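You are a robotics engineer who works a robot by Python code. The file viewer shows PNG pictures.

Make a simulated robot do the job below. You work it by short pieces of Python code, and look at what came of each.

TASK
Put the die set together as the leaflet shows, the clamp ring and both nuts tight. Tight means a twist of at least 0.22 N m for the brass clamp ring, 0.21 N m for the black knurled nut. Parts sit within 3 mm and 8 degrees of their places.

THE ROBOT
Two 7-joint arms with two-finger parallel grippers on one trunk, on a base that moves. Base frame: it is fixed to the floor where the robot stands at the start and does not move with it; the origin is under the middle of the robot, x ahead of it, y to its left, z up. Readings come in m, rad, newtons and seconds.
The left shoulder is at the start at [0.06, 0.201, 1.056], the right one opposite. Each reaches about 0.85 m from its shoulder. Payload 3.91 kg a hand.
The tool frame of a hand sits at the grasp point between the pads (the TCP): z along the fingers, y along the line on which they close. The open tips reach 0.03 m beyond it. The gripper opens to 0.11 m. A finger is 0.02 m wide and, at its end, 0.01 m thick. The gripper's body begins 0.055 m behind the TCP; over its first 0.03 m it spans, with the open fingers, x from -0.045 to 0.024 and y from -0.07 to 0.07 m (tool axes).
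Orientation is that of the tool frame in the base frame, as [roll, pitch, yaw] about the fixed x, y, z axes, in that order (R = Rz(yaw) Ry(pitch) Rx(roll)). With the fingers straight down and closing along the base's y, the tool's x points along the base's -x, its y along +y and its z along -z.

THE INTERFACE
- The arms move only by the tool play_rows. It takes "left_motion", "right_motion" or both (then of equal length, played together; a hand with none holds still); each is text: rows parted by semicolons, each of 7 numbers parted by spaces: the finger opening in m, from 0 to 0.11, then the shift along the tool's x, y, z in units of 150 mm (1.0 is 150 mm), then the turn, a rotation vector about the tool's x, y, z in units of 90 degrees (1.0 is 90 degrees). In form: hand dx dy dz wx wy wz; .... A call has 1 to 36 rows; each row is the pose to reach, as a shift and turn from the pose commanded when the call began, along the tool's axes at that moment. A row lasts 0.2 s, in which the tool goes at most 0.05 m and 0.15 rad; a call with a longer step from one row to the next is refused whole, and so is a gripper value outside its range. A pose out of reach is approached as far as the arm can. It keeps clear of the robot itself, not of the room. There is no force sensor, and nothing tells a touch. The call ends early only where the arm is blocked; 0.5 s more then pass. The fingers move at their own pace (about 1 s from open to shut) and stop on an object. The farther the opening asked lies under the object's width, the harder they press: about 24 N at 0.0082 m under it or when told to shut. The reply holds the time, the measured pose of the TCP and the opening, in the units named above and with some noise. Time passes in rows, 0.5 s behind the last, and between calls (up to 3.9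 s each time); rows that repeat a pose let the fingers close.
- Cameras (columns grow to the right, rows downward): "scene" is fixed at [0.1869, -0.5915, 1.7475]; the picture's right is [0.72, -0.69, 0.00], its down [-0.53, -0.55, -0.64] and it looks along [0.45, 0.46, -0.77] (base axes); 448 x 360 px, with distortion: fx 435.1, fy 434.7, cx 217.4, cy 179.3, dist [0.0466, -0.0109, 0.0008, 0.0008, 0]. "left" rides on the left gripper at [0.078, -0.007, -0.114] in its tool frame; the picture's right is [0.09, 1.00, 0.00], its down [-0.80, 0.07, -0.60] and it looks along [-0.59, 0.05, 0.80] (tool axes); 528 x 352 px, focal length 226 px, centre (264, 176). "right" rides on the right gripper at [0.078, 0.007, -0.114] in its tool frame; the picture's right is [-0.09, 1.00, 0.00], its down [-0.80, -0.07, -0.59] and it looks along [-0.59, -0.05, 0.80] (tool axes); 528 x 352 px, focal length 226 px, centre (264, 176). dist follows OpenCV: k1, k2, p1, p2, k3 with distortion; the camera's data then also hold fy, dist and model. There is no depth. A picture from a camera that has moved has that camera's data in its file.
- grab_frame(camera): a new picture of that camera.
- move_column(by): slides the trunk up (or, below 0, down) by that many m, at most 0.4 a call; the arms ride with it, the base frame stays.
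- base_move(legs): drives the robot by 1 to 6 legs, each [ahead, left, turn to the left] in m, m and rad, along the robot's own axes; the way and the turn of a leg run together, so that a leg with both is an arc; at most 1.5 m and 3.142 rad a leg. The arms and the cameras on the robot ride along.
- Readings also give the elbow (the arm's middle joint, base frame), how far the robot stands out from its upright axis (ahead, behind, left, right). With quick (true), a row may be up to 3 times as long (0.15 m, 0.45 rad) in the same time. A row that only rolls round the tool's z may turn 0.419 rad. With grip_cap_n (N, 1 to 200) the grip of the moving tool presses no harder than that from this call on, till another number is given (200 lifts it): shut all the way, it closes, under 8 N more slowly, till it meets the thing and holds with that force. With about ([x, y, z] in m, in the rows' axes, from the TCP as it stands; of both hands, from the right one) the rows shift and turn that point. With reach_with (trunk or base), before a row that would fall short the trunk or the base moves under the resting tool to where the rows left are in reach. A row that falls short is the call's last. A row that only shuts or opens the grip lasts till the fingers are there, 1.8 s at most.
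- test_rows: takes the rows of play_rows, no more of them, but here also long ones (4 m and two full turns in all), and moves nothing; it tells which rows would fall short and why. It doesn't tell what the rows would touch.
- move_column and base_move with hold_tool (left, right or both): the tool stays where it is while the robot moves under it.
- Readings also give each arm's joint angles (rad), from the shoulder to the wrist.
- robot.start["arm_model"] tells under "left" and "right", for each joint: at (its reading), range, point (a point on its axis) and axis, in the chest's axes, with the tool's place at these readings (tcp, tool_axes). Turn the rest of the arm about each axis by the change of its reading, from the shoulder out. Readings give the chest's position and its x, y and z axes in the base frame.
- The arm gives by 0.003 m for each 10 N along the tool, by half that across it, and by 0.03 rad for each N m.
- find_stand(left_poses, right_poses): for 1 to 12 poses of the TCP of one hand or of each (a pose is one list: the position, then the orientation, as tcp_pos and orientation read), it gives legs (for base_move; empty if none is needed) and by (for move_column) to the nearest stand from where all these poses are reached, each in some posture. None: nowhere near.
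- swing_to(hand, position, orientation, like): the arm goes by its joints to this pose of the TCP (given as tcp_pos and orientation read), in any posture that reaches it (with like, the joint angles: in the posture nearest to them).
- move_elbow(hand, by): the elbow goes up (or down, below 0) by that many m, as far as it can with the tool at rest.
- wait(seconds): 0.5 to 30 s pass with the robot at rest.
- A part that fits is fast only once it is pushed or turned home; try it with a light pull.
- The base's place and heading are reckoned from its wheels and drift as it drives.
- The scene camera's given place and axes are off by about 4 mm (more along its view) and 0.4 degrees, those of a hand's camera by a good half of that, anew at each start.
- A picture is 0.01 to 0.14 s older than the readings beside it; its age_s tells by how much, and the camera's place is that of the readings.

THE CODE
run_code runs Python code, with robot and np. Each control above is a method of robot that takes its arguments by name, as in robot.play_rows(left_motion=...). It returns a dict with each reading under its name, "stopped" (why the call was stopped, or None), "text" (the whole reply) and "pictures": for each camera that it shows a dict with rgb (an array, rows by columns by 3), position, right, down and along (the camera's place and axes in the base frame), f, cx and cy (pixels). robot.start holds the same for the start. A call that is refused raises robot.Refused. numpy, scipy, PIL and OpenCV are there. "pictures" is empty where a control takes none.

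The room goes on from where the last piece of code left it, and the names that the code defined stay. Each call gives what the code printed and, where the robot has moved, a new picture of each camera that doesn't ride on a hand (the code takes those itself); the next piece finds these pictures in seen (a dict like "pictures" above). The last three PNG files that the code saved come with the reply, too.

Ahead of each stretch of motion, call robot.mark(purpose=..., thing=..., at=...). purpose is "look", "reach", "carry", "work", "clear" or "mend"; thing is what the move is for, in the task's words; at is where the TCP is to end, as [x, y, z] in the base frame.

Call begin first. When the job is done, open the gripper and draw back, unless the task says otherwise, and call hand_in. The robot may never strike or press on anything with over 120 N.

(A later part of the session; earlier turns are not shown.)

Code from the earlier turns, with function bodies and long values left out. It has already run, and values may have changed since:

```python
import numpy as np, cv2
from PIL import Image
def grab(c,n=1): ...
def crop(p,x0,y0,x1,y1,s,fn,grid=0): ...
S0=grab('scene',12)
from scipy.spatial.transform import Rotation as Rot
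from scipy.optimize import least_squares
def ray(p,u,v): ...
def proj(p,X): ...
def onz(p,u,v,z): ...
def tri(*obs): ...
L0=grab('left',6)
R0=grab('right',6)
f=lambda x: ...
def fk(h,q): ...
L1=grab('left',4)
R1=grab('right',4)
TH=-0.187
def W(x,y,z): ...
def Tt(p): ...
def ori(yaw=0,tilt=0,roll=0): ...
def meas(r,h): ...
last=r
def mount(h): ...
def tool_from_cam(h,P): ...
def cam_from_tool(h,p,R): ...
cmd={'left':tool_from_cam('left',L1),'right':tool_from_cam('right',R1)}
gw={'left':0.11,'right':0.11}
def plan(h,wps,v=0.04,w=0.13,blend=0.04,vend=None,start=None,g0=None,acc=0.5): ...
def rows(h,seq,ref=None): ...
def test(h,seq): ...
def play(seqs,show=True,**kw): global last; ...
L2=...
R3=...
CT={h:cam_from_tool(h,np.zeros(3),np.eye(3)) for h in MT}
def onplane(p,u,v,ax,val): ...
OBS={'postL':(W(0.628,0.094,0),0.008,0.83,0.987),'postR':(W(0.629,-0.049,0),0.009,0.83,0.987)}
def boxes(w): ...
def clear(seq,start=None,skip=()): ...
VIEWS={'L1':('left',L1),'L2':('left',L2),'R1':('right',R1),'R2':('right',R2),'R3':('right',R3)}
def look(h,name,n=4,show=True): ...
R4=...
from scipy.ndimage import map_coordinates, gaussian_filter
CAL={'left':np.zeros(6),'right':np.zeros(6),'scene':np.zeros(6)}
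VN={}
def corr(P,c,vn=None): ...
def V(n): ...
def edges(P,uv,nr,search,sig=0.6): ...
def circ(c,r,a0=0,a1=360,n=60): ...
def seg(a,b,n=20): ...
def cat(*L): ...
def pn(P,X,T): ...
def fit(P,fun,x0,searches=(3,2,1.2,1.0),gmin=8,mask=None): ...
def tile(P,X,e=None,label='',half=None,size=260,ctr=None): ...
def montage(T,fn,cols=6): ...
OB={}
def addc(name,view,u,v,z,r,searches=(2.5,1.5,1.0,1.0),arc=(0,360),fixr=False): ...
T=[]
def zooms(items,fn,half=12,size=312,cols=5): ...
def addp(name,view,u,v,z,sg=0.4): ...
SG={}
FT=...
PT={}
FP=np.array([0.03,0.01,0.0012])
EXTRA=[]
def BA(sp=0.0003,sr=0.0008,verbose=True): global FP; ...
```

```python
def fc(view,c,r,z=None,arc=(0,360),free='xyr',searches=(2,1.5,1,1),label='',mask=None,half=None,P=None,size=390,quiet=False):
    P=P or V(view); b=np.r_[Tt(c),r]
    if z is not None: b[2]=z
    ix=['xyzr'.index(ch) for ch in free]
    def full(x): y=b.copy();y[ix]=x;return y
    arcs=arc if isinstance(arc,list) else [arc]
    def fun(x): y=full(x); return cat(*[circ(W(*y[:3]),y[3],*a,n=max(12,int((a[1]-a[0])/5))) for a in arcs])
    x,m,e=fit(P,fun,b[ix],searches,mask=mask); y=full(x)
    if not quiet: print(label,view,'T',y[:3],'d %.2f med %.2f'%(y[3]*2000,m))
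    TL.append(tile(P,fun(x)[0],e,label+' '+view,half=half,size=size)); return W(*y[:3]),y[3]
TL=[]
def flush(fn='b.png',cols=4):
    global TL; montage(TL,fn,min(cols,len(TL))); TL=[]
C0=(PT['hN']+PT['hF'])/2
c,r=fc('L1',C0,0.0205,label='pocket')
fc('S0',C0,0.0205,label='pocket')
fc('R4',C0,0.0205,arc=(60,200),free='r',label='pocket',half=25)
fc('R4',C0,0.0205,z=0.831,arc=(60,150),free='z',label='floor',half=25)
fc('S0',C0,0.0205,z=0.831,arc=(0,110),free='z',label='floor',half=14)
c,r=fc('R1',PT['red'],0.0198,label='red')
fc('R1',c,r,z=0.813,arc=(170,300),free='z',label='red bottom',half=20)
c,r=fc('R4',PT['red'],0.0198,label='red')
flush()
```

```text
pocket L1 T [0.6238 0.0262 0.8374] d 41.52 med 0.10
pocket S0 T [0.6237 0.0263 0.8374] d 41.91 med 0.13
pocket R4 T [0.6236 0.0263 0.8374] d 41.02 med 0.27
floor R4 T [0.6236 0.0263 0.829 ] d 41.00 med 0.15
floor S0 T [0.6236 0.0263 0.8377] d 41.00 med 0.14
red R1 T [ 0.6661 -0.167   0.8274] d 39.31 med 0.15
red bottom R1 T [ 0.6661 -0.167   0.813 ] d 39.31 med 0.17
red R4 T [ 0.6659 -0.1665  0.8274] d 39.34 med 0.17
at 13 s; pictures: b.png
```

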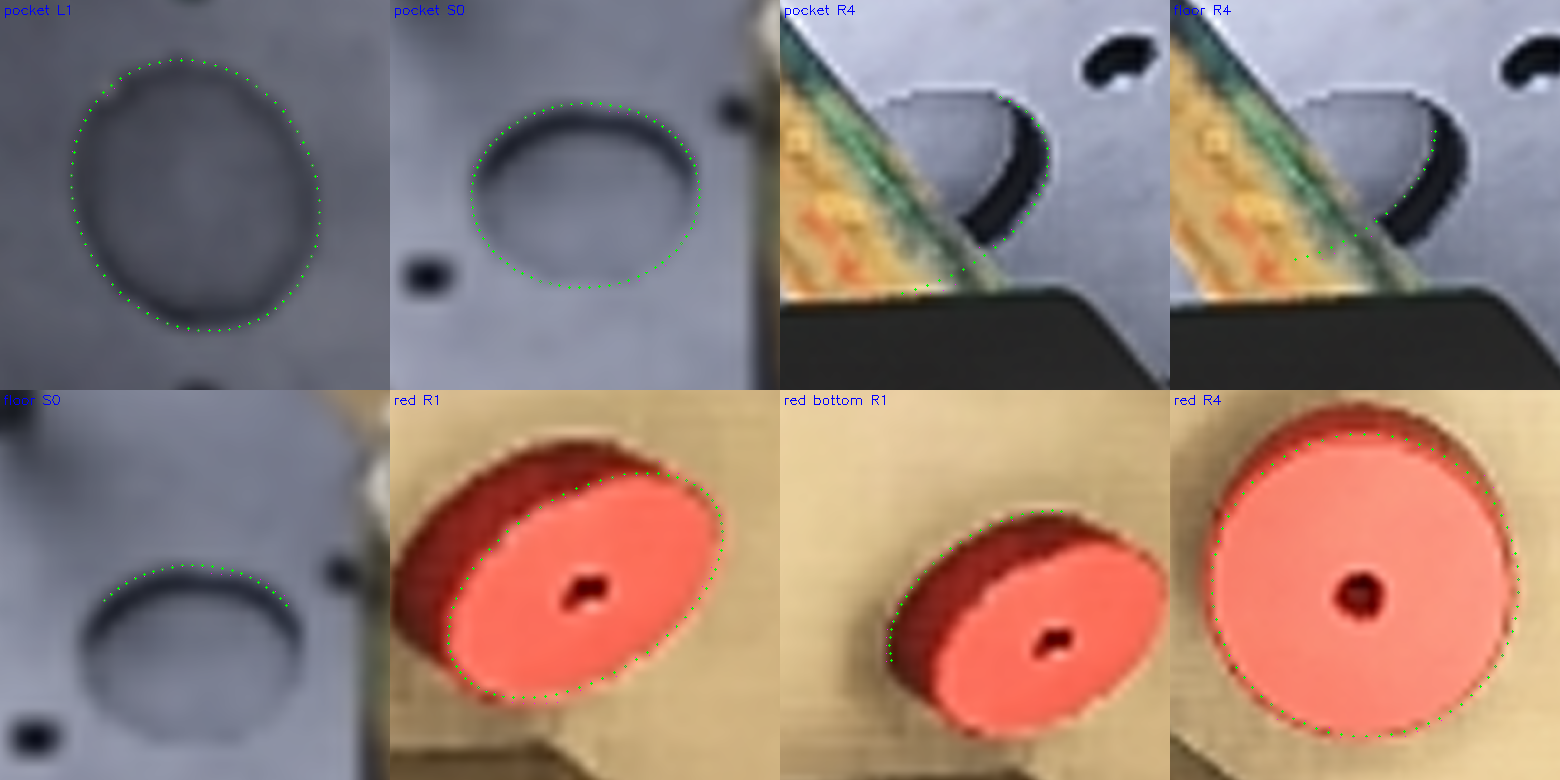

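```python
for a,b in (((189.3,153.3),(258.3,91.5)),((222.5,193),(139,80.5))):
    X,e=tri((V('S0'),*a),(V('L1'),*b)); print(Tt(X),e)
OBS['postL']=(W(0.6237,0.0983,0),0.008,0.83,0.99);OBS['postR']=(W(0.6237,-0.0457,0),0.008,0.83,0.99)
OFF={}
def actual(name):
    h,P=VIEWS[name]; return tool_from_cam(h,P)
def setoff(name):
    h,P=VIEWS[name]; p,R=actual(name); OFF[h]=(P['cmd'][0]-p,P['cmd'][1]@R.T)
def C(h,p,R,g=None):
    dp,dR=OFF[h]; return (None if p is None else np.array(p)+dp,None if R is None else dR@R,g)
def hold(s,g=None,n=1): return [(s[-1][0],s[-1][1],s[-1][2] if g is None else g)]*n
setoff('R4')
pg=W(0.666,-0.1666,0.8512)
s=plan('right',[C('right',pg,ori(45),0.055)],v=0.035,vend=0.3)
s+=hold(s,0.03)
robot.mark(purpose='reach',thing='the red disc',at=pg.tolist())
play({'right':s}); R5=look('right','R5')
```

```text
[0.6225 0.0971 0.9862] [0.6, 0.6]
[ 0.6236 -0.0453  0.9835] [0.5, 0.5]
right t=14.8 T [ 0.6674 -0.1664  0.8479] err mm [-1.72    1.3783 -1.7234] rot [-0.0008  0.001   0.0023] grip 0.0394 q [0.29, 0.709, 0.44, 2.004, -0.995, 0.784, 0.11] col [-0.5, 0.09]
R5 tcpT [ 0.6676 -0.1654  0.8491] err mm [-1.4511  2.3854 -0.5224] rot [-0.0013  0.001   0.0025]
at 15 s; pictures: scene, a.png
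```

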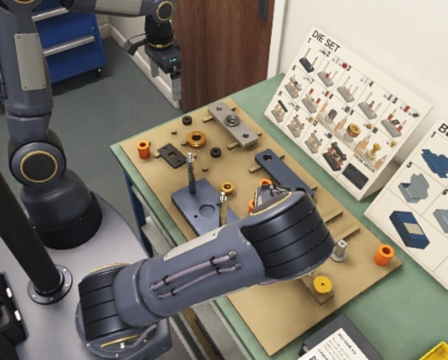

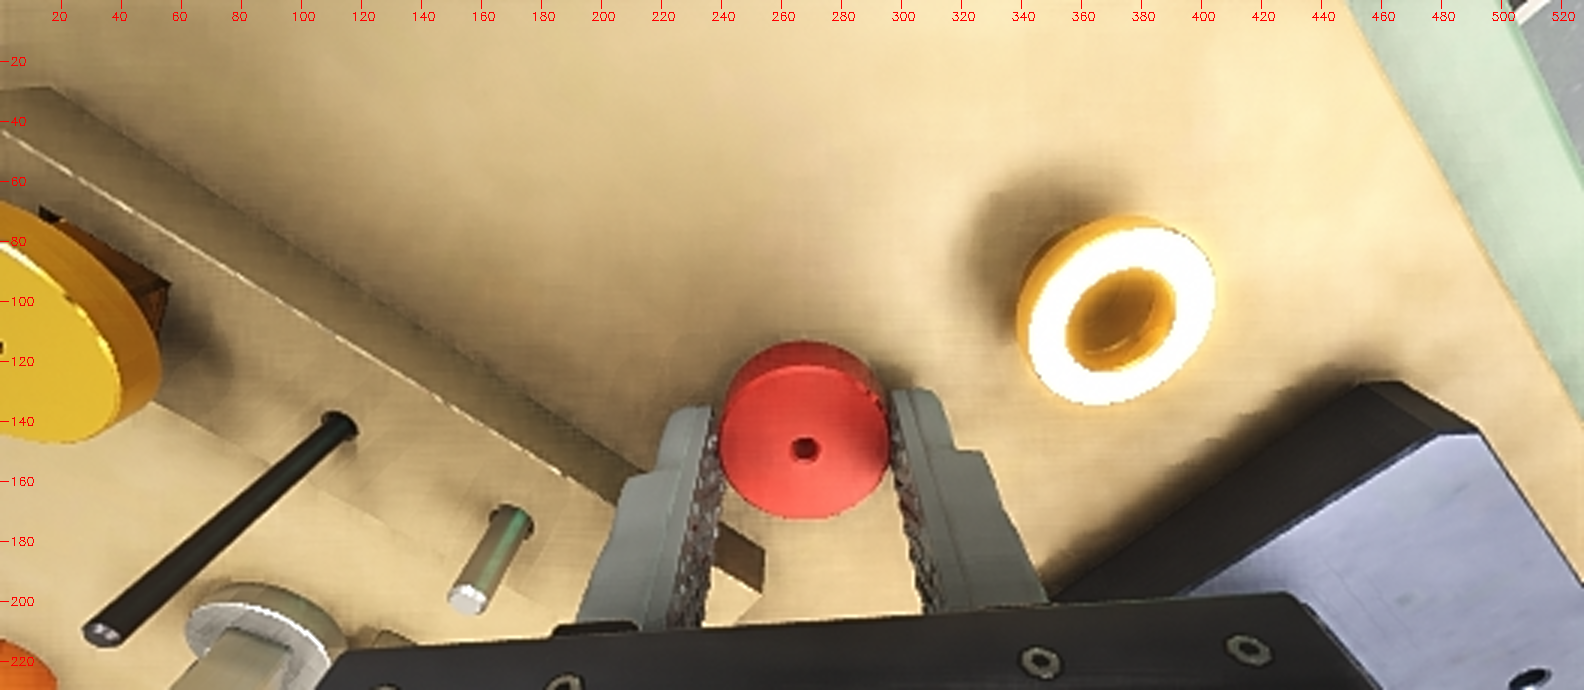

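```python
def obs(name,view,r,c=None,sg=0.25,**kw):
    c=PT[name] if c is None else c
    c2,r2=fc(view,c,r,label=name,**kw); OB[(name,view)]=(proj(V(view),c2)[0],r2,c2[2]); SG[(name,view)]=sg
    if name in PT: print('   d mm',(Tt(c2-PT[name])*1000).round(2))
    return c2
p,R=tool_from_cam('right',grab('right'));print(Tt(p))
obs('bush2','R5',0.0167,searches=(3,2,1,1));obs('bush2','R4',0.0167);obs('yel','R5',0.02,arc=(-20,170),free='xy',searches=(3,2,1,1))
c,r=fc('R5',PT['red'],0.0197,label='red',searches=(3,2,1,1))
flush()
zooms([(R5,34,210),(R4,128,129),(L1,54,117),(S0,311,259),(R5,113,142),(R4,158,102),(L1,77,105),(R5,155,199),(R4,188,138),(R1,433,169),(L1,91,112),(R5,170,175),(R4,195,127),(R5,509,226),(R5,268,149)],'c.png')
```

```text
[ 0.6676 -0.1654  0.8491]
bush2 R5 T [ 0.6041 -0.1419  0.8361] d 33.52 med 0.15
   d mm [ 0.69 -0.07  0.  ]
bush2 R4 T [ 0.6035 -0.1417  0.8361] d 33.41 med 0.17
   d mm [0.11 0.1  0.  ]
yel R5 T [ 0.7261 -0.2941  0.8544] d 40.00 med 0.19
   d mm [ 1.96 -1.36  0.  ]
red R5 T [ 0.6666 -0.1666  0.8274] d 39.91 med 0.16
at 15 s; pictures: b.png, c.png
```

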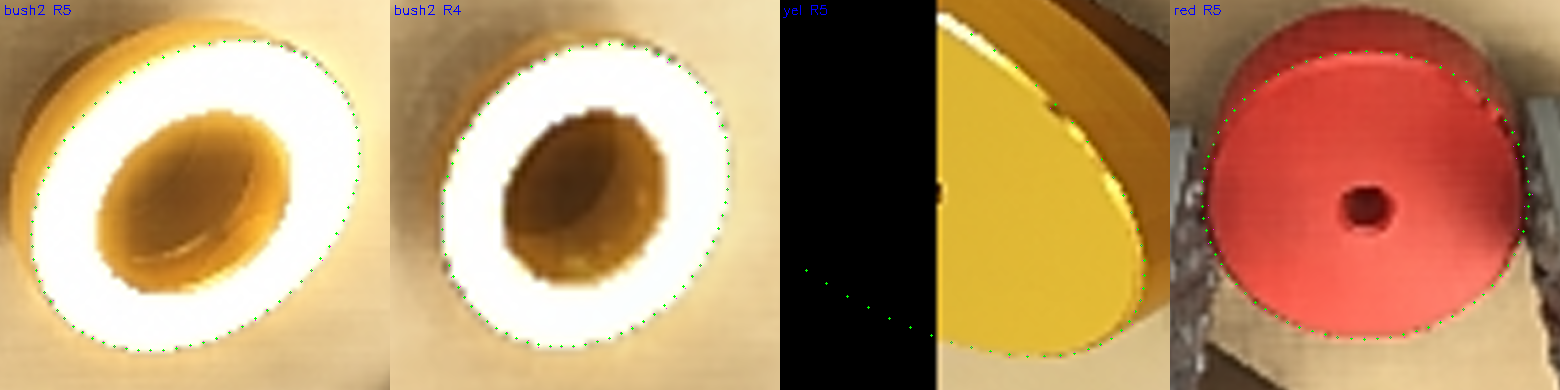

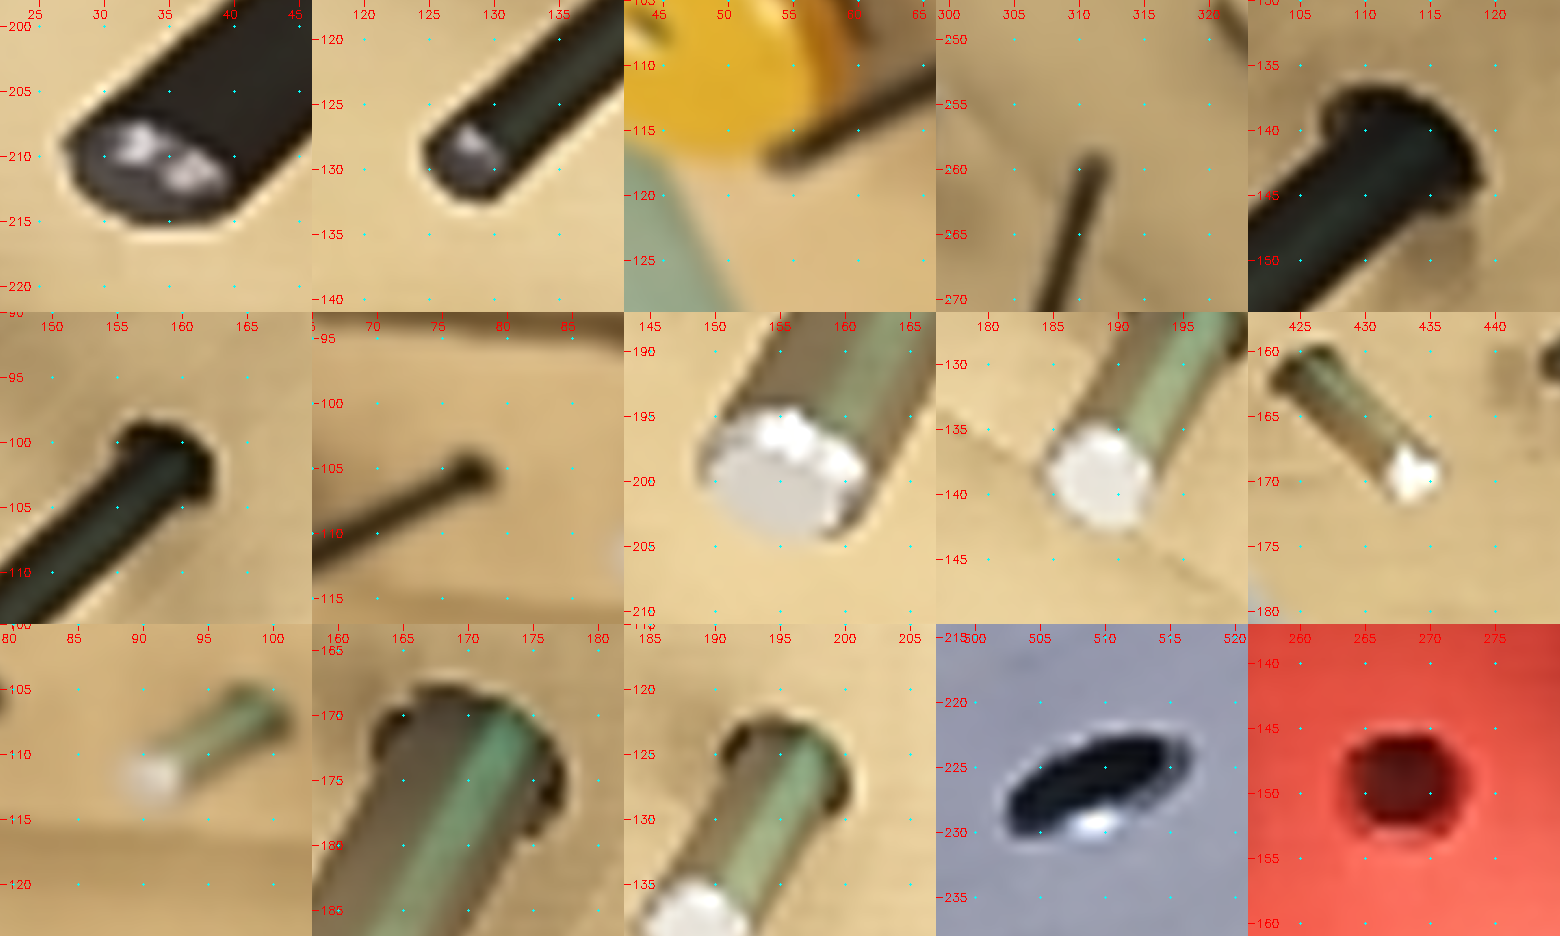

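```python
OB.pop(('yel','R5'))
addp('ndT','R5',33.9,210.9,.875);addp('ndT','R4',127.9,129.4,.875);addp('ndT','L1',54.0,117.2,.875);addp('ndT','S0',311.3,259.8,.875)
addp('ndH','R5',112.9,141.6,.83);addp('ndH','R4',158.7,102.1,.83);addp('ndH','L1',77.3,105.6,.83)
addp('p2T','R5',155.3,199.9,.85);addp('p2T','R4',188.6,138.9,.85);addp('p2T','R1',433.5,169.5,.85);addp('p2T','L1',90.6,112.0,.85)
addp('p2H','R5',170.0,174.4,.83);addp('p2H','R4',195.4,126.8,.83)
addp('hN','R5',509.6,226.4,.837)
addp('poL','S0',189.3,153.3,.985,.6);addp('poL','L1',258.3,91.5,.985,.8);addp('poR','S0',222.5,193,.985,.6);addp('poR','L1',139,80.5,.985,.8)
BA()
```

```text
cost 22.34950939349323 n 140 FP [0.03   0.0099 0.0011]
left [ 0.7349  1.2854 -2.8343  0.1211  2.7933  0.1013] sd [0.3467 0.4538 0.7433 1.83   1.6522 1.125 ]
right [-1.9911 -0.8973  0.6377 -2.3691 -3.8369 -0.6314] sd [0.2331 0.4671 0.7746 2.2751 1.2639 1.2532]
scene [-7.3597  3.2188  7.5769  2.3448 -2.6097 -2.7705] sd [3.1222 3.7318 2.1191 3.2154 2.7409 1.9436]
L1 [-0.1657  0.5263  0.1098  0.5055  0.115   0.0679]
L2 [ 0.1091 -0.2829  0.0395 -0.486  -0.0577  0.0756]
R1 [ 0.1339  0.0329  0.0125  0.0243 -0.1579 -0.1339]
R3 [-0.0209  0.0019 -0.0166  0.0245  0.0196 -0.0286]
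R4 [ 0.1213 -0.5779  0.1168 -0.0632 -0.0042 -0.1563]
R5 [-0.1863  0.241  -0.3004 -0.0237  0.0134  0.1563]
bc1 [0.5442 0.3968 0.8092] sd [1.6 4.7 6.5]
bc4 [ 0.5434 -0.3438  0.8134] sd [2.5 2.4 7.9]
blL [0.8628 0.0867 0.8411] sd [1.3 0.7 1.7]
blR [ 0.8637 -0.0567  0.8402] sd [0.7 0.6 1. ]
bush1 [0.7119 0.0641 0.836 ] sd [0.6 0.6 1. ]
bush2 [ 0.6038 -0.1421  0.8362] sd [0.4 0.4 0.9]
col [ 0.7545 -0.1017  0.8408] sd [0.8 0.6 1.1]
grL [0.8641 0.337  0.8399] sd [1.4 0.7 1.8]
grR [0.8642 0.1929 0.8397] sd [0.9 0.6 1.2]
hF [0.6576 0.0261 0.8374] sd [0.7 0.6 1.4]
hN [0.5902 0.0259 0.8375] sd [0.4 0.5 0.9]
lf [ 0.9944 -0.1492  0.804 ] sd [1.1 1.6 1.5]
ndH [ 0.7238 -0.248   0.8327] sd [0.8 0.6 1.3]
ndT [ 0.7235 -0.2478  0.8945] sd [0.7 0.5 0.9]
nut1 [0.7635 0.3654 0.8255] sd [1.  0.7 1.8]
or1 [0.5867 0.3107 0.8555] sd [0.9 1.6 2.9]
or2 [0.7915 0.0029 0.8571] sd [0.6 0.6 1. ]
or3 [ 0.7313 -0.0355  0.8575] sd [0.7 0.6 1.3]
or4 [ 0.9039 -0.3092  0.8564] sd [1.  0.8 1.2]
p2H [ 0.7229 -0.2082  0.8342] sd [1.5 0.5 2. ]
p2T [ 0.7239 -0.2081  0.8594] sd [0.7 0.4 1. ]
poL [0.6224 0.097  0.986 ] sd [1.3 1.  2.8]
poR [ 0.6235 -0.0454  0.9835] sd [0.9 1.  1.9]
pun [ 0.8261 -0.2437  0.8666] sd [1.  0.6 1.3]
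red [ 0.6666 -0.1671  0.8277] sd [0.5 0.4 1. ]
ring [0.7413 0.2724 0.8326] sd [0.7 0.5 1.3]
stL [0.6464 0.2942 0.8228] sd [0.6 0.5 1.6]
stR [0.6558 0.227  0.8219] sd [0.6 0.5 1.2]
yel [ 0.7243 -0.2929  0.855 ] sd [0.6 0.6 1.2]
big {}
at 15 s; pictures: none, as the robot has not moved
```

```python
def toolpose(view):
    h,P=VIEWS[view]; Pc=V(view); Cc=corr(CT[h],CAL[h])
    Rw=np.array([Pc['right'],Pc['down'],Pc['along']]).T;Rc=np.array([Cc['right'],Cc['down'],Cc['along']]).T
    R=Rw@Rc.T; return Pc['position']-R@Cc['position'],R
def setoff(name):
    h,P=VIEWS[name]; p,R=toolpose(name); OFF[h]=(P['cmd'][0]-p,P['cmd'][1]@R.T)
c,r=fc('R5',PT['red'],0.0198,label='red');TL=[]
p,R=toolpose('R5'); inh=R.T@(c-p); print('in hand',inh)
setoff('R5')
C0=(PT['hN']+PT['hF'])/2; print(Tt(C0))
Rg=ori(45); tgt=C0+[0,0,0.008+0.0145]-Rg@inh
p0=cmd['right'][0]
s=plan('right',[(p0+[0,0,0.06],None,None),C('right',W(0.69,-0.09,0.95),Rg),C('right',W(0.67,-0.0,0.955),Rg),C('right',tgt+[0,0,0.06],Rg),C('right',tgt,Rg)],blend=0.05,vend=0.3)
print(clear(s),len(s))
if clear(s)[0]>0.008:
    robot.mark(purpose='carry',thing='the red disc',at=(tgt-[0,0,0.012]).tolist())
    play({'right':s}); R6=look('right','R6')
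```

```text
red R5 T [ 0.666  -0.1666  0.8277] d 39.72 med 0.16
in hand [0.0019 0.0001 0.0211]
[0.6239 0.026  0.8375]
(0.002, 'postR', 'wrist', 10) 11
at 15 s; pictures: none, as the robot has not moved
```

```python
_b=boxes
def boxes(w):
    B=_b(w); B['wrist']=([-.038,-.025,-.25],[.038,.025,-.115]);B['wrist2']=([-.025,-.038,-.25],[.025,.038,-.115]); return B
print(clear(s),len(s))
if clear(s)[0]>0.008:
    robot.mark(purpose='carry',thing='the red disc',at=(tgt-[0,0,0.012]).tolist())
    play({'right':s}); R6=look('right','R6')
```

```text
(0.0103, 'postR', 'body', 4) 11
right t=17.4 T [0.6253 0.0264 0.884 ] err mm [-1.6926  1.7249  2.0712] rot [-0.0052 -0.0001  0.0029] grip 0.0394 q [-0.195, 0.871, 0.531, 1.909, -0.923, 0.92, 0.572] col [-0.5, 0.09]
R6 tcpT [0.6248 0.0253 0.8831] err mm [-2.1899  0.5709  1.166 ] rot [-0.0033 -0.0022  0.0021]
at 17 s; pictures: scene, a.png
```

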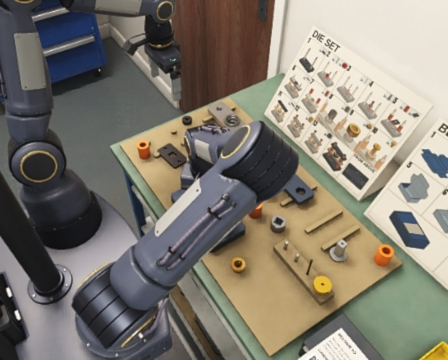

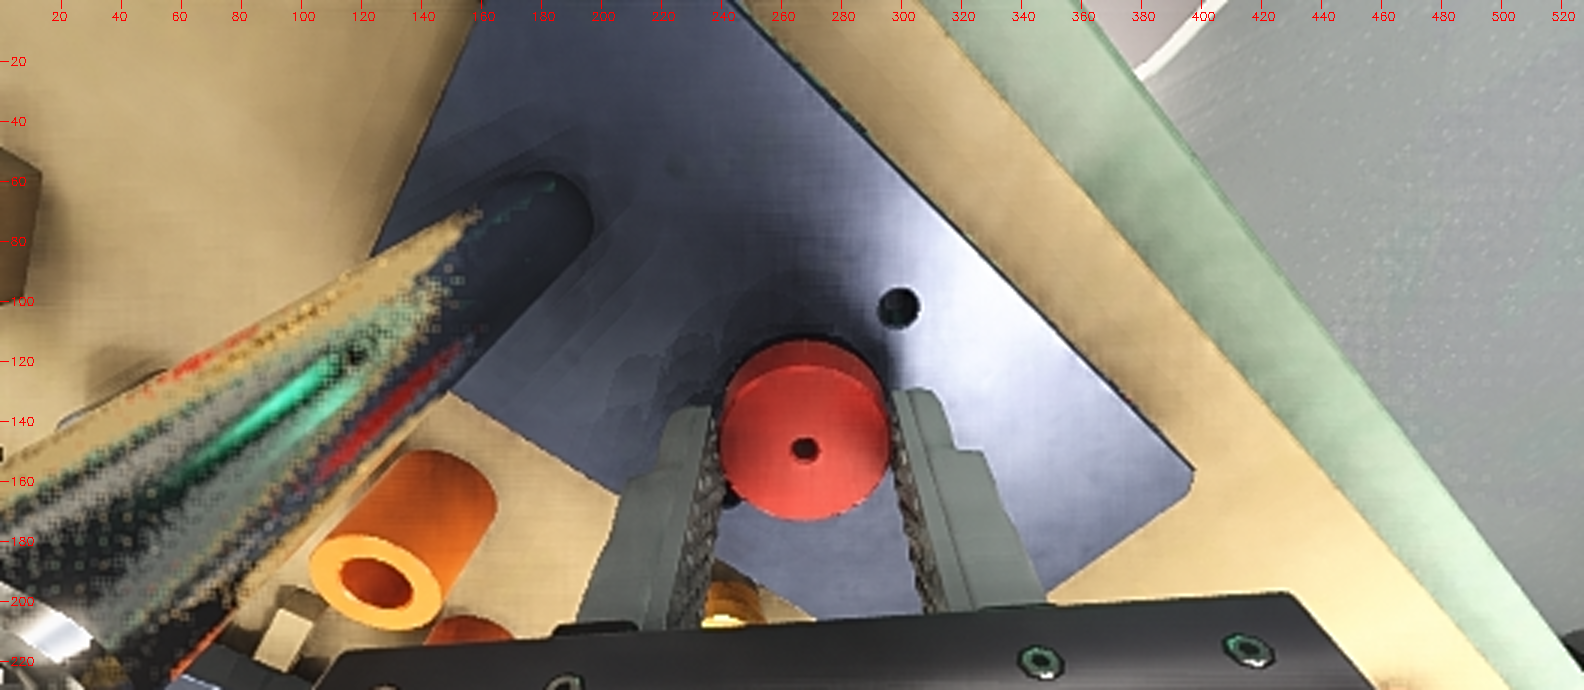

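```python
obs('hN','R6',0.0042,searches=(3,2,1,1),sg=0.2);obs('or3','R6',0.009,searches=(3,2,1,1));
BA(0.0005,0.0015,verbose=False);print(VN['R6']*1000)
C0=(PT['hN']+PT['hF'])/2; print('C0',Tt(C0),Tt(PT['hN']),Tt(PT['hF']))
fc('R6',C0,0.0207,arc=(170,270),free='xy',label='pocket',half=40,searches=(1.5,1,1))
fc('R6',C0,0.0207,arc=(170,270),free='r',label='pocket',half=40,searches=(1.5,1,1))
p,R=toolpose('R5');c,r=fc('R5',PT['red'],0.0198,label='red');inh=R.T@(c-p);print(inh)
p,R=toolpose('R6');c,r=fc('R6',p+R@inh,0.0198,label='red');print(R.T@(c-p),'off',Tt(c-C0)*1000)
fc('R6',c-[0,0,0.0145],0.0198,arc=(170,280),free='z',label='redbottom',half=40)
fc('R6',W(0.6239,-0.046,0.8375),0.008,arc=(60,230),free='xyr',label='post',half=30)
flush()
```

```text
hN R6 T [0.5914 0.0258 0.8375] d 9.74 med 0.11
   d mm [ 1.18 -0.12  0.  ]
or3 R6 T [ 0.7324 -0.0362  0.8575] d 18.44 med 0.12
   d mm [ 1.05 -0.72  0.  ]
cost 20.271700789189286 n 144 FP [0.03   0.0099 0.0011]
left [ 0.8623  1.0358 -2.5901 -1.215   1.8549  0.3951] sd [0.3978 0.5126 0.7421 2.3541 1.9749 1.4376]
right [-1.9589 -0.9619  0.6634 -2.7736 -3.9846 -0.4765] sd [0.2962 0.5233 0.7828 2.7077 1.6359 1.4143]
scene [-7.2479  3.7518  7.5955  2.9366 -2.3762 -2.3855] sd [3.2509 3.8554 2.2215 3.3386 2.8686 2.0422]
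big {}
[-0.6373  0.3616 -0.1194  0.0287  0.1448  0.4774]
C0 [0.6243 0.026  0.8375] [0.5906 0.0259 0.8375] [0.6579 0.0261 0.8374]
pocket R6 T [0.6248 0.0261 0.8375] d 41.40 med 0.30
pocket R6 T [0.6243 0.026  0.8375] d 40.41 med 0.25
red R5 T [ 0.6663 -0.1667  0.8277] d 39.72 med 0.16
[0.0019 0.0001 0.0211]
red R6 T [0.6228 0.0242 0.8619] d 39.73 med 0.14
[0.0019 0.0001 0.0211] off [-1.5059 -1.8291 24.4036]
redbottom R6 T [0.6228 0.0242 0.8478] d 39.60 med 0.08
post R6 T [ 0.6248 -0.046   0.8375] d 18.16 med 0.13
at 17 s; pictures: b.png
```

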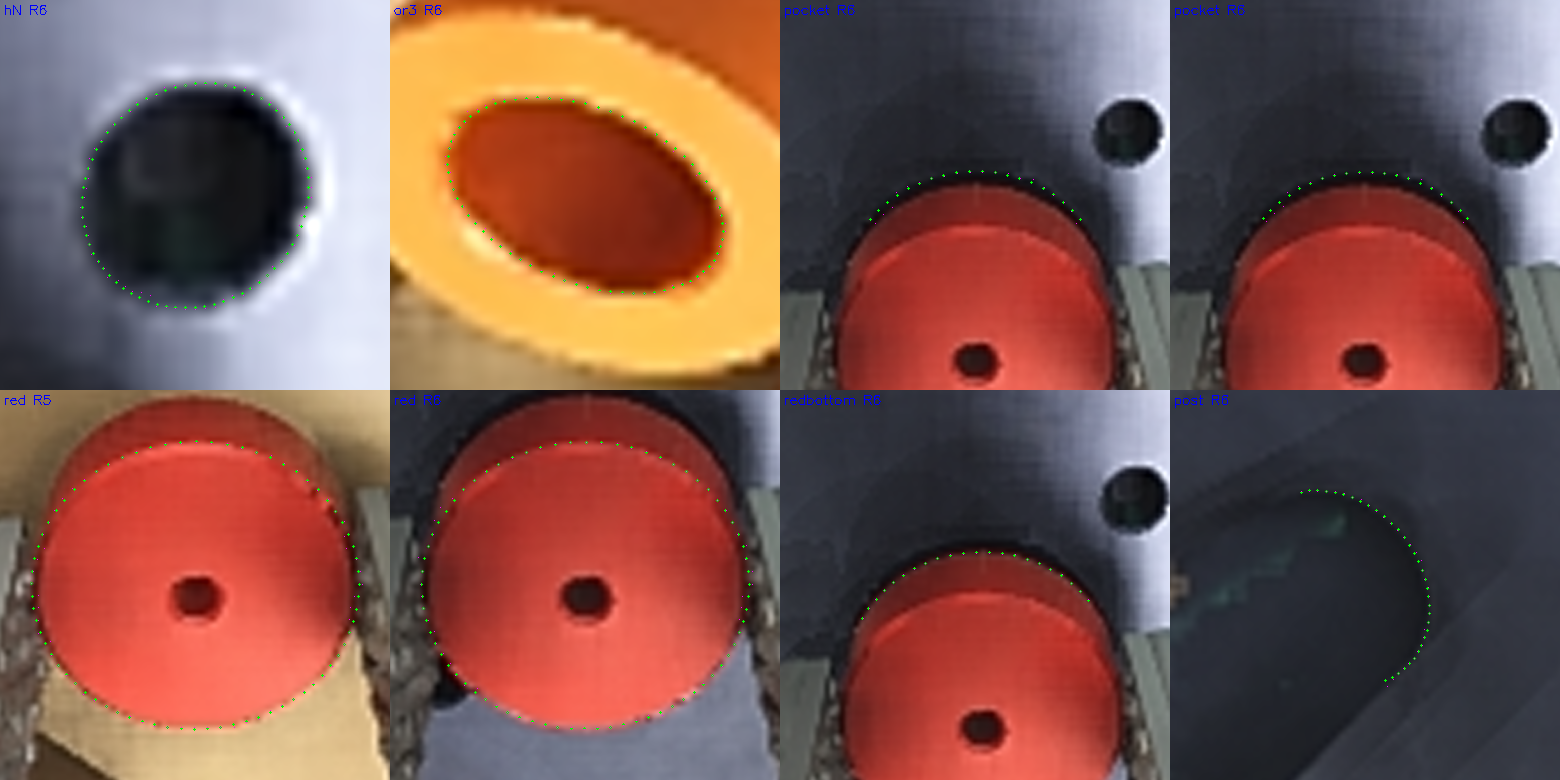

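```python
def rel(h,steps,g=None):
    p0,R0_=cmd[h]; return [(p0+W(*np.array(d[:3])/1000.),R0_,gw[h] if g is None else g) for d in steps]
robot.mark(purpose='carry',thing='the red disc',at=(C0+[0,0,0.031]).tolist())
play({'right':rel('right',[(1.7,1.85,-3),(1.7,1.85,-7),(1.7,1.85,-11),(1.7,1.85,-14.3)])}); R7=look('right','R7')
obs('hN','R7',0.0048,searches=(3,2,1,1),sg=0.2);obs('or3','R7',0.009,searches=(3,2,1,1));
def loc(view,sp=0.0005,sr=0.0015):
    h,P=VIEWS[view]; ks=[k for k in OB if k[1]==view]
    def res(x):
        e=proj(corr(P,CAL[h],x),np.array([PT[k[0]] for k in ks]))-np.array([OB[k][0] for k in ks])
        return np.r_[(e/np.array([SG.get(k,0.25) for k in ks])[:,None]).ravel(),x/np.r_[[sp]*3,[sr]*3]]
    o=least_squares(res,np.zeros(6),x_scale=1e-3,loss='soft_l1',f_scale=1.5);VN[view]=o.x;print('loc',view,o.x*1000,'res',o.fun[:-6].round(1))
loc('R7')
p,R=toolpose('R7');c,r=fc('R7',p+R@inh,0.0198,label='red');print(R.T@(c-p),'off',Tt(c-C0)*1000)
flush()
```

```text
right t=18.5 T [0.6264 0.0276 0.8724] err mm [-2.3012  1.0992  4.7712] rot [-0.0102 -0.0093  0.0048] grip 0.0397 q [-0.208, 0.899, 0.506, 1.897, -0.948, 0.902, 0.585] col [-0.5, 0.09]
R7 tcpT [0.6267 0.0269 0.8727] err mm [-1.9532  0.4047  5.0442] rot [-0.0082 -0.0091  0.0061]
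hN R7 T [0.5898 0.0254 0.8375] d 9.80 med 0.11
   d mm [-0.79 -0.55  0.  ]
or3 R7 T [ 0.7302 -0.0359  0.8574] d 18.47 med 0.15
   d mm [-1.5  -0.04  0.  ]
loc R7 [ 0.6846  0.115   0.6579  0.0216 -0.2081 -0.7236] res [ 0.2  0.4 -0.4 -0.1]
red R7 T [0.6262 0.0259 0.8522] d 40.31 med 0.18
[0.0018 0.0002 0.0211] off [ 1.9429 -0.103  14.7561]
at 19 s; pictures: scene, a.png, b.png
```

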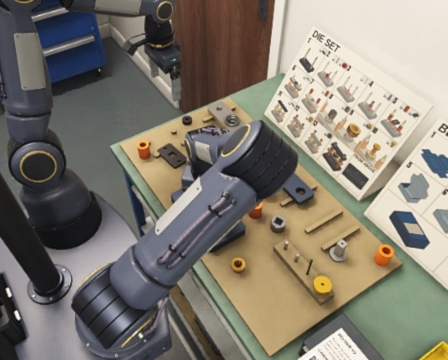

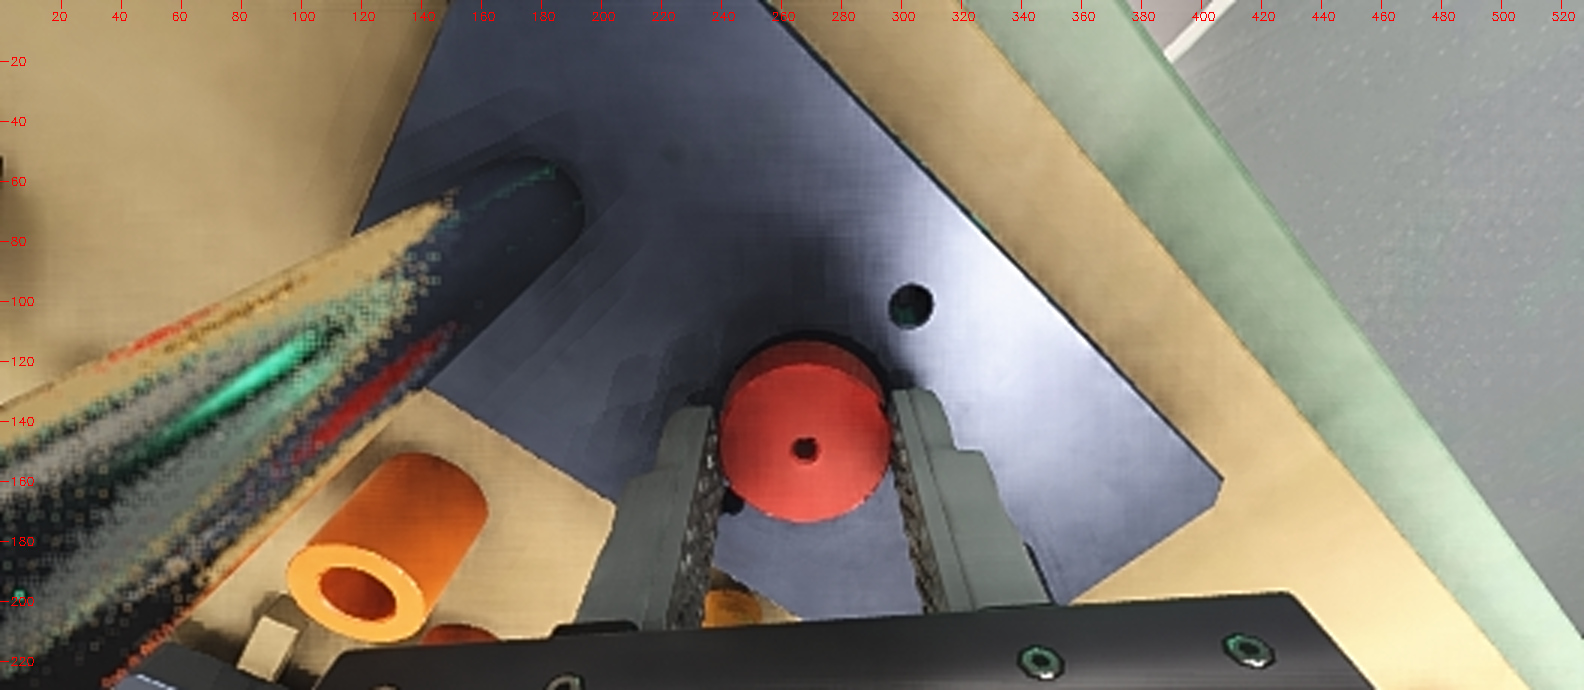

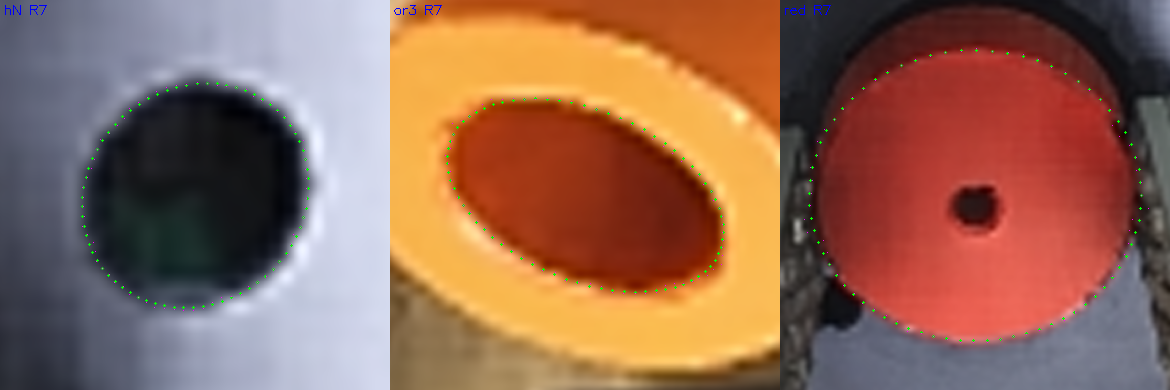

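```python
robot.mark(purpose='carry',thing='the red disc',at=(C0+[0,0,0.031]).tolist())
play({'right':rel('right',[(-0.3,0,2.8),(-1.6,0.3,2.8),(-1.6,0.3,1.5),(-1.6,0.3,0.2)])}); R8=look('right','R8')
obs('hN','R8',0.0048,searches=(3,2,1,1),sg=0.2);obs('or3','R8',0.009,searches=(3,2,1,1));loc('R8')
p,R=toolpose('R8');c,r=fc('R8',p+R@inh,0.0198,label='red');print(R.T@(c-p),'off',Tt(c-C0)*1000)
TL=[]
```

```text
right t=19.5 T [0.6268 0.0269 0.8719] err mm [-0.2577  0.0689  4.0712] rot [-0.0067 -0.0057  0.0038] grip 0.0394 q [-0.208, 0.897, 0.506, 1.902, -0.948, 0.897, 0.588] col [-0.5, 0.09]
R8 tcpT [0.6259 0.0279 0.8722] err mm [-1.1501  1.028   4.3342] rot [-0.006  -0.0056  0.0024]
hN R8 T [0.5901 0.0265 0.8375] d 9.78 med 0.14
   d mm [-0.48  0.53  0.  ]
or3 R8 T [ 0.7307 -0.0356  0.8574] d 18.34 med 0.13
   d mm [-0.97  0.28  0.  ]
loc R8 [ 0.3543 -0.5219  0.14   -0.561  -0.4795  1.118 ] res [-0.4 -0.3  0.1  0.6]
red R8 T [0.6252 0.0261 0.8512] d 40.78 med 0.33
[0.0018 0.0001 0.0211] off [ 0.9658  0.0962 13.7282]
at 20 s; pictures: scene, a.png
```

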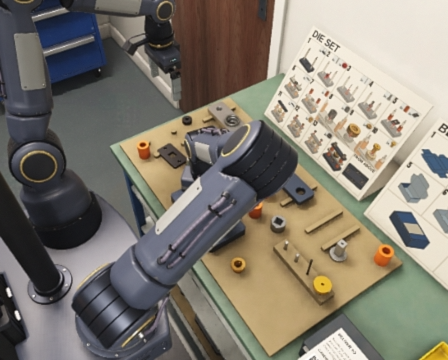

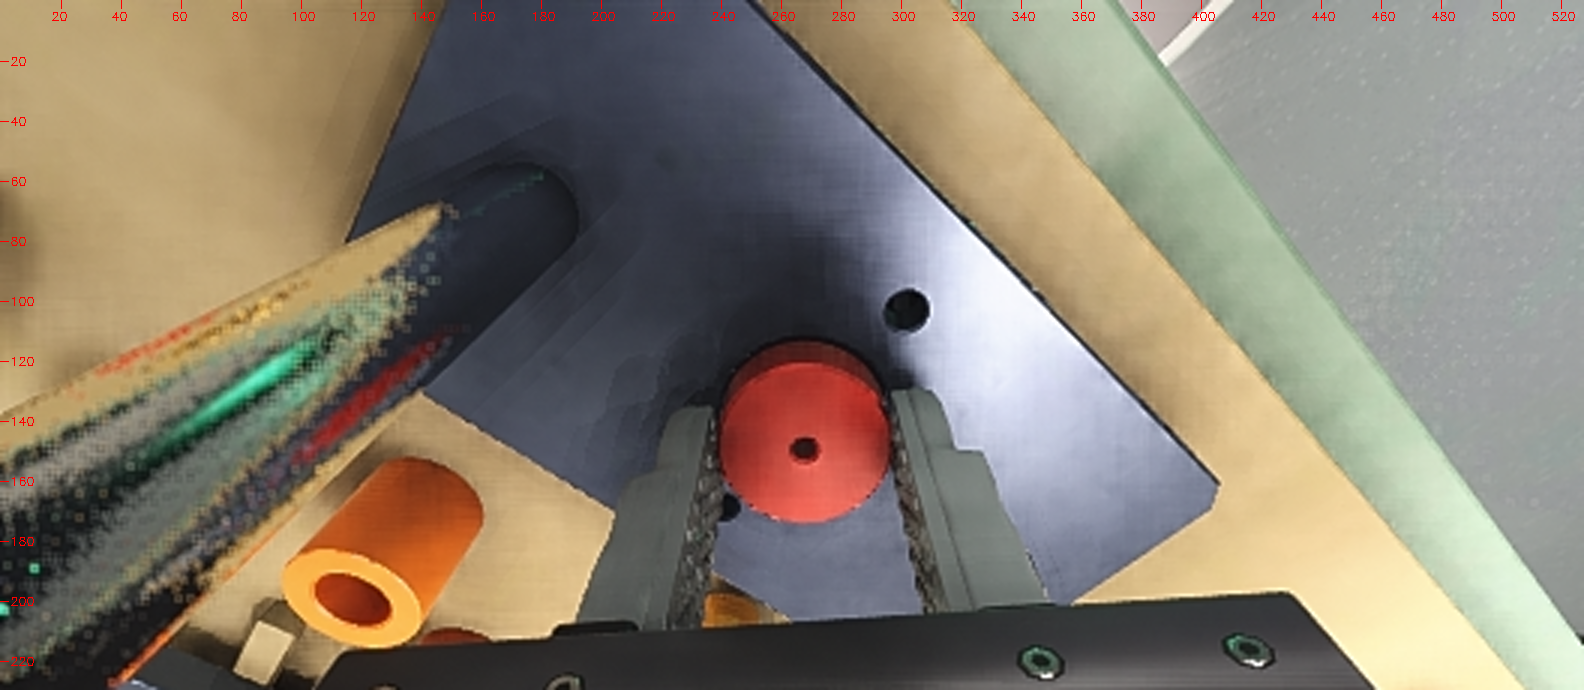

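```python
def circ3(c,r,rv,a0=0,a1=360,n=72):
    X,T=circ([0,0,0],r,a0,a1,n);M=Rot.from_rotvec(rv).as_matrix();return X@M.T+c,T@M.T
for vw in('R6','R7','R8'):
    P=V(vw);p,R=toolpose(vw);c=p+R@inh
    def fun(x):
        rv=W(x[3],x[4],0)*10;M=Rot.from_rotvec(rv).as_matrix();cc=x[:3]
        return cat(circ3(cc,0.01985,rv),circ3(cc-M[:,2]*0.0141,0.01985,rv,175,275,24))
    x,m,e=fit(P,fun,np.r_[c,0,0],(2,1.5,1,1));rv=W(x[3],x[4],0)*10;M=Rot.from_rotvec(rv).as_matrix()
    print(vw,'top',Tt(x[:3]-C0)*1000,'bottom',Tt(x[:3]-M[:,2]*0.0141-C0)*1000,'tilt deg',np.degrees(x[3:]*10),m)
    Q=dict(P);Q['rgb']=255*(P['rgb']/255)**0.5
    TL.append(tile(Q,np.vstack([fun(x)[0],circ(C0,0.0205)[0]]),None,vw,half=45,size=520))
flush()
```

```text
R6 top [-1.4506 -1.8212 24.3128] bottom [-1.4598 -1.7169 10.2132] tilt deg [0.4239 0.0372] 0.13632377418122987
R7 top [ 1.6325 -0.394  15.3736] bottom [ 2.0226 -0.1479  1.2811] tilt deg [ 1.0002 -1.5852] 0.14041798100109792
R8 top [ 0.6111 -0.1306 14.1127] bottom [1.3834 0.2803 0.0399] tilt deg [ 1.6707 -3.1399] 0.14628024657192362
at 20 s; pictures: b.png
```

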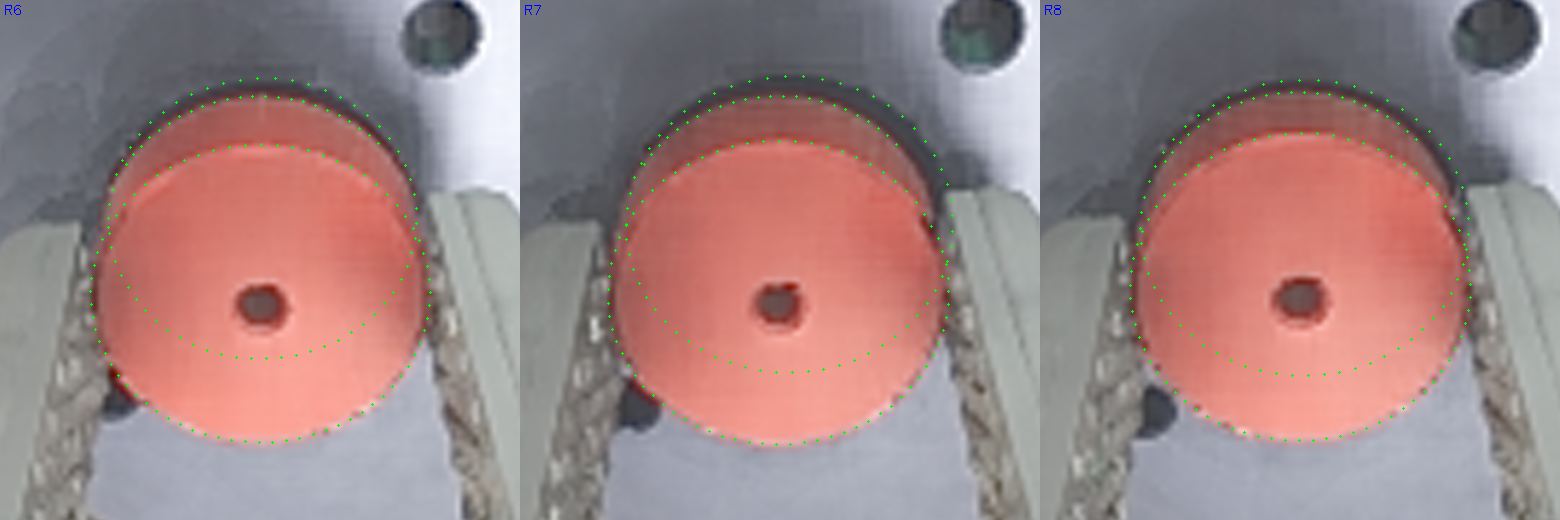

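```python
robot.mark(purpose='carry',thing='the red disc',at=(C0+[0,0,0.031]).tolist())
play({'right':rel('right',[(-0.8,-0.3,2.2),(-1.9,-0.6,2.2),(-1.9,-0.6,1.2),(-1.7,-0.5,0)])}); R9=look('right','R9')
obs('hN','R9',0.0048,searches=(3,2,1,1),sg=0.2);obs('or3','R9',0.009,searches=(3,2,1,1));loc('R9');TL=[]
def discfit(vw):
    P=V(vw);p,R=toolpose(vw);c=p+R@inh
    def fun(x):
        rv=W(x[3],x[4],0)*10;M=Rot.from_rotvec(rv).as_matrix();cc=x[:3]
        return circ3(cc,0.01985,rv)
    x,m,e=fit(P,fun,np.r_[c,0,0],(3,2,1.5,1,1));rv=W(x[3],x[4],0)*10;M=Rot.from_rotvec(rv).as_matrix()
    print(vw,'top',Tt(x[:3]-C0)*1000,'tilt deg',np.degrees(x[3:]*10),m)
    Q=dict(P);Q['rgb']=255*(P['rgb']/255)**0.5
    TL.append(tile(Q,np.vstack([fun(x)[0],circ(C0,0.0205)[0]]),None,vw,half=45,size=520))
discfit('R9');flush()
```

```text
right t=20.6 T [0.6241 0.0276 0.8687] err mm [-1.2372  1.2832  0.8712] rot [-0.0052 -0.0029  0.0039] grip 0.0395 q [-0.208, 0.902, 0.501, 1.908, -0.953, 0.887, 0.593] col [-0.5, 0.09]
R9 tcpT [0.6243 0.028  0.8689] err mm [-1.1131  1.708   1.0803] rot [-0.0039 -0.003   0.0038]
hN R9 T [0.5896 0.027  0.8375] d 9.68 med 0.14
   d mm [-0.98  1.03  0.  ]
or3 R9 T [ 0.7304 -0.0347  0.8574] d 18.38 med 0.14
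   d mm [-1.25  1.19  0.  ]
loc R9 [ 0.6859 -1.2449  0.2068 -0.2242 -0.2633 -0.2623] res [-0.2  0.1 -0.3 -0. ]
R9 top [1.4194 1.3254 5.5073] tilt deg [ 4.5752 -9.5535] 0.20281613858380568
at 21 s; pictures: scene, a.png, b.png
```

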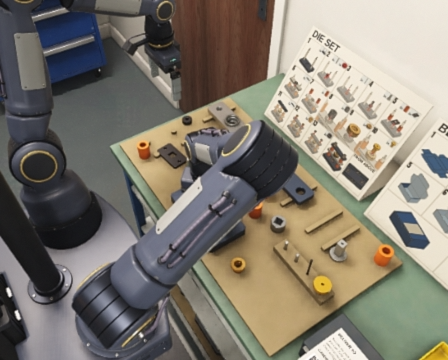

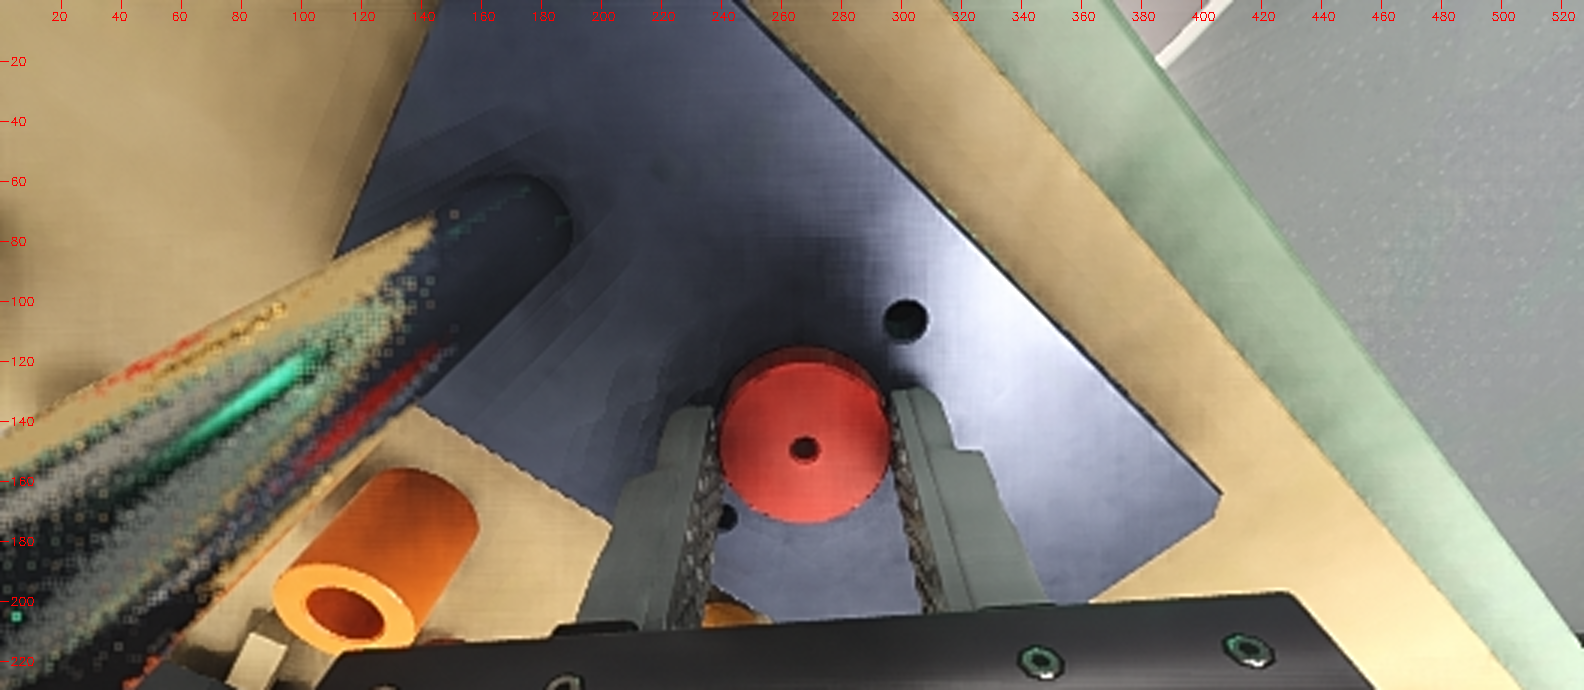

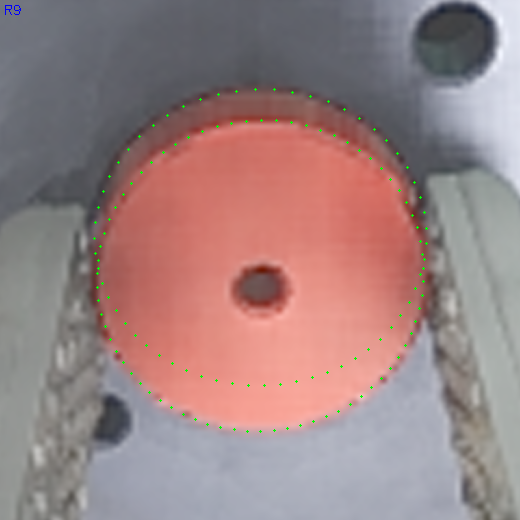

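```python
robot.mark(purpose='clear',thing='the red disc',at=(C0+[0,0,0.031]).tolist())
play({'right':rel('right',[(0,0,0)],g=0.05)}); R10=look('right','R10')
obs('hN','R10',0.0048,searches=(3,2,1,1),sg=0.2);obs('or3','R10',0.009,searches=(3,2,1,1));loc('R10')
c,r=fc('R10',C0+[0,0,0.0062],0.01985,free='xyz',label='red',searches=(3,2,1,1));print(Tt(c-C0)*1000)
c,r=fc('R10',C0+[0,0,0.0062],0.01985,free='xy',label='red',searches=(3,2,1,1));print(Tt(c-C0)*1000)
flush()
```

```text
right t=21.6 T [0.6221 0.0264 0.8678] err mm [-3.2501  0.0881 -0.0288] rot [-0.0052 -0.0001  0.0039] grip 0.0501 q [-0.208, 0.902, 0.501, 1.911, -0.953, 0.885, 0.595] col [-0.5, 0.09]
R10 tcpT [0.6226 0.0284 0.867 ] err mm [-2.8059  2.0157 -0.8778] rot [-0.0034 -0.0016  0.0028]
hN R10 T [0.5887 0.0272 0.8375] d 9.14 med 0.16
   d mm [-1.95  1.22  0.  ]
or3 R10 T [ 0.7282 -0.034   0.8574] d 18.09 med 0.13
   d mm [-3.42  1.82  0.  ]
loc R10 [ 1.3786 -1.8984  1.1068 -0.4575 -0.575  -0.382 ] res [-0.1  0.2 -0.6  0.2]
red R10 T [0.6245 0.0262 0.8445] d 39.70 med 0.25
[0.2283 0.2352 6.9929]
red R10 T [0.6248 0.0265 0.8437] d 39.70 med 0.33
[0.4956 0.4947 6.2   ]
at 22 s; pictures: scene, a.png, b.png
```

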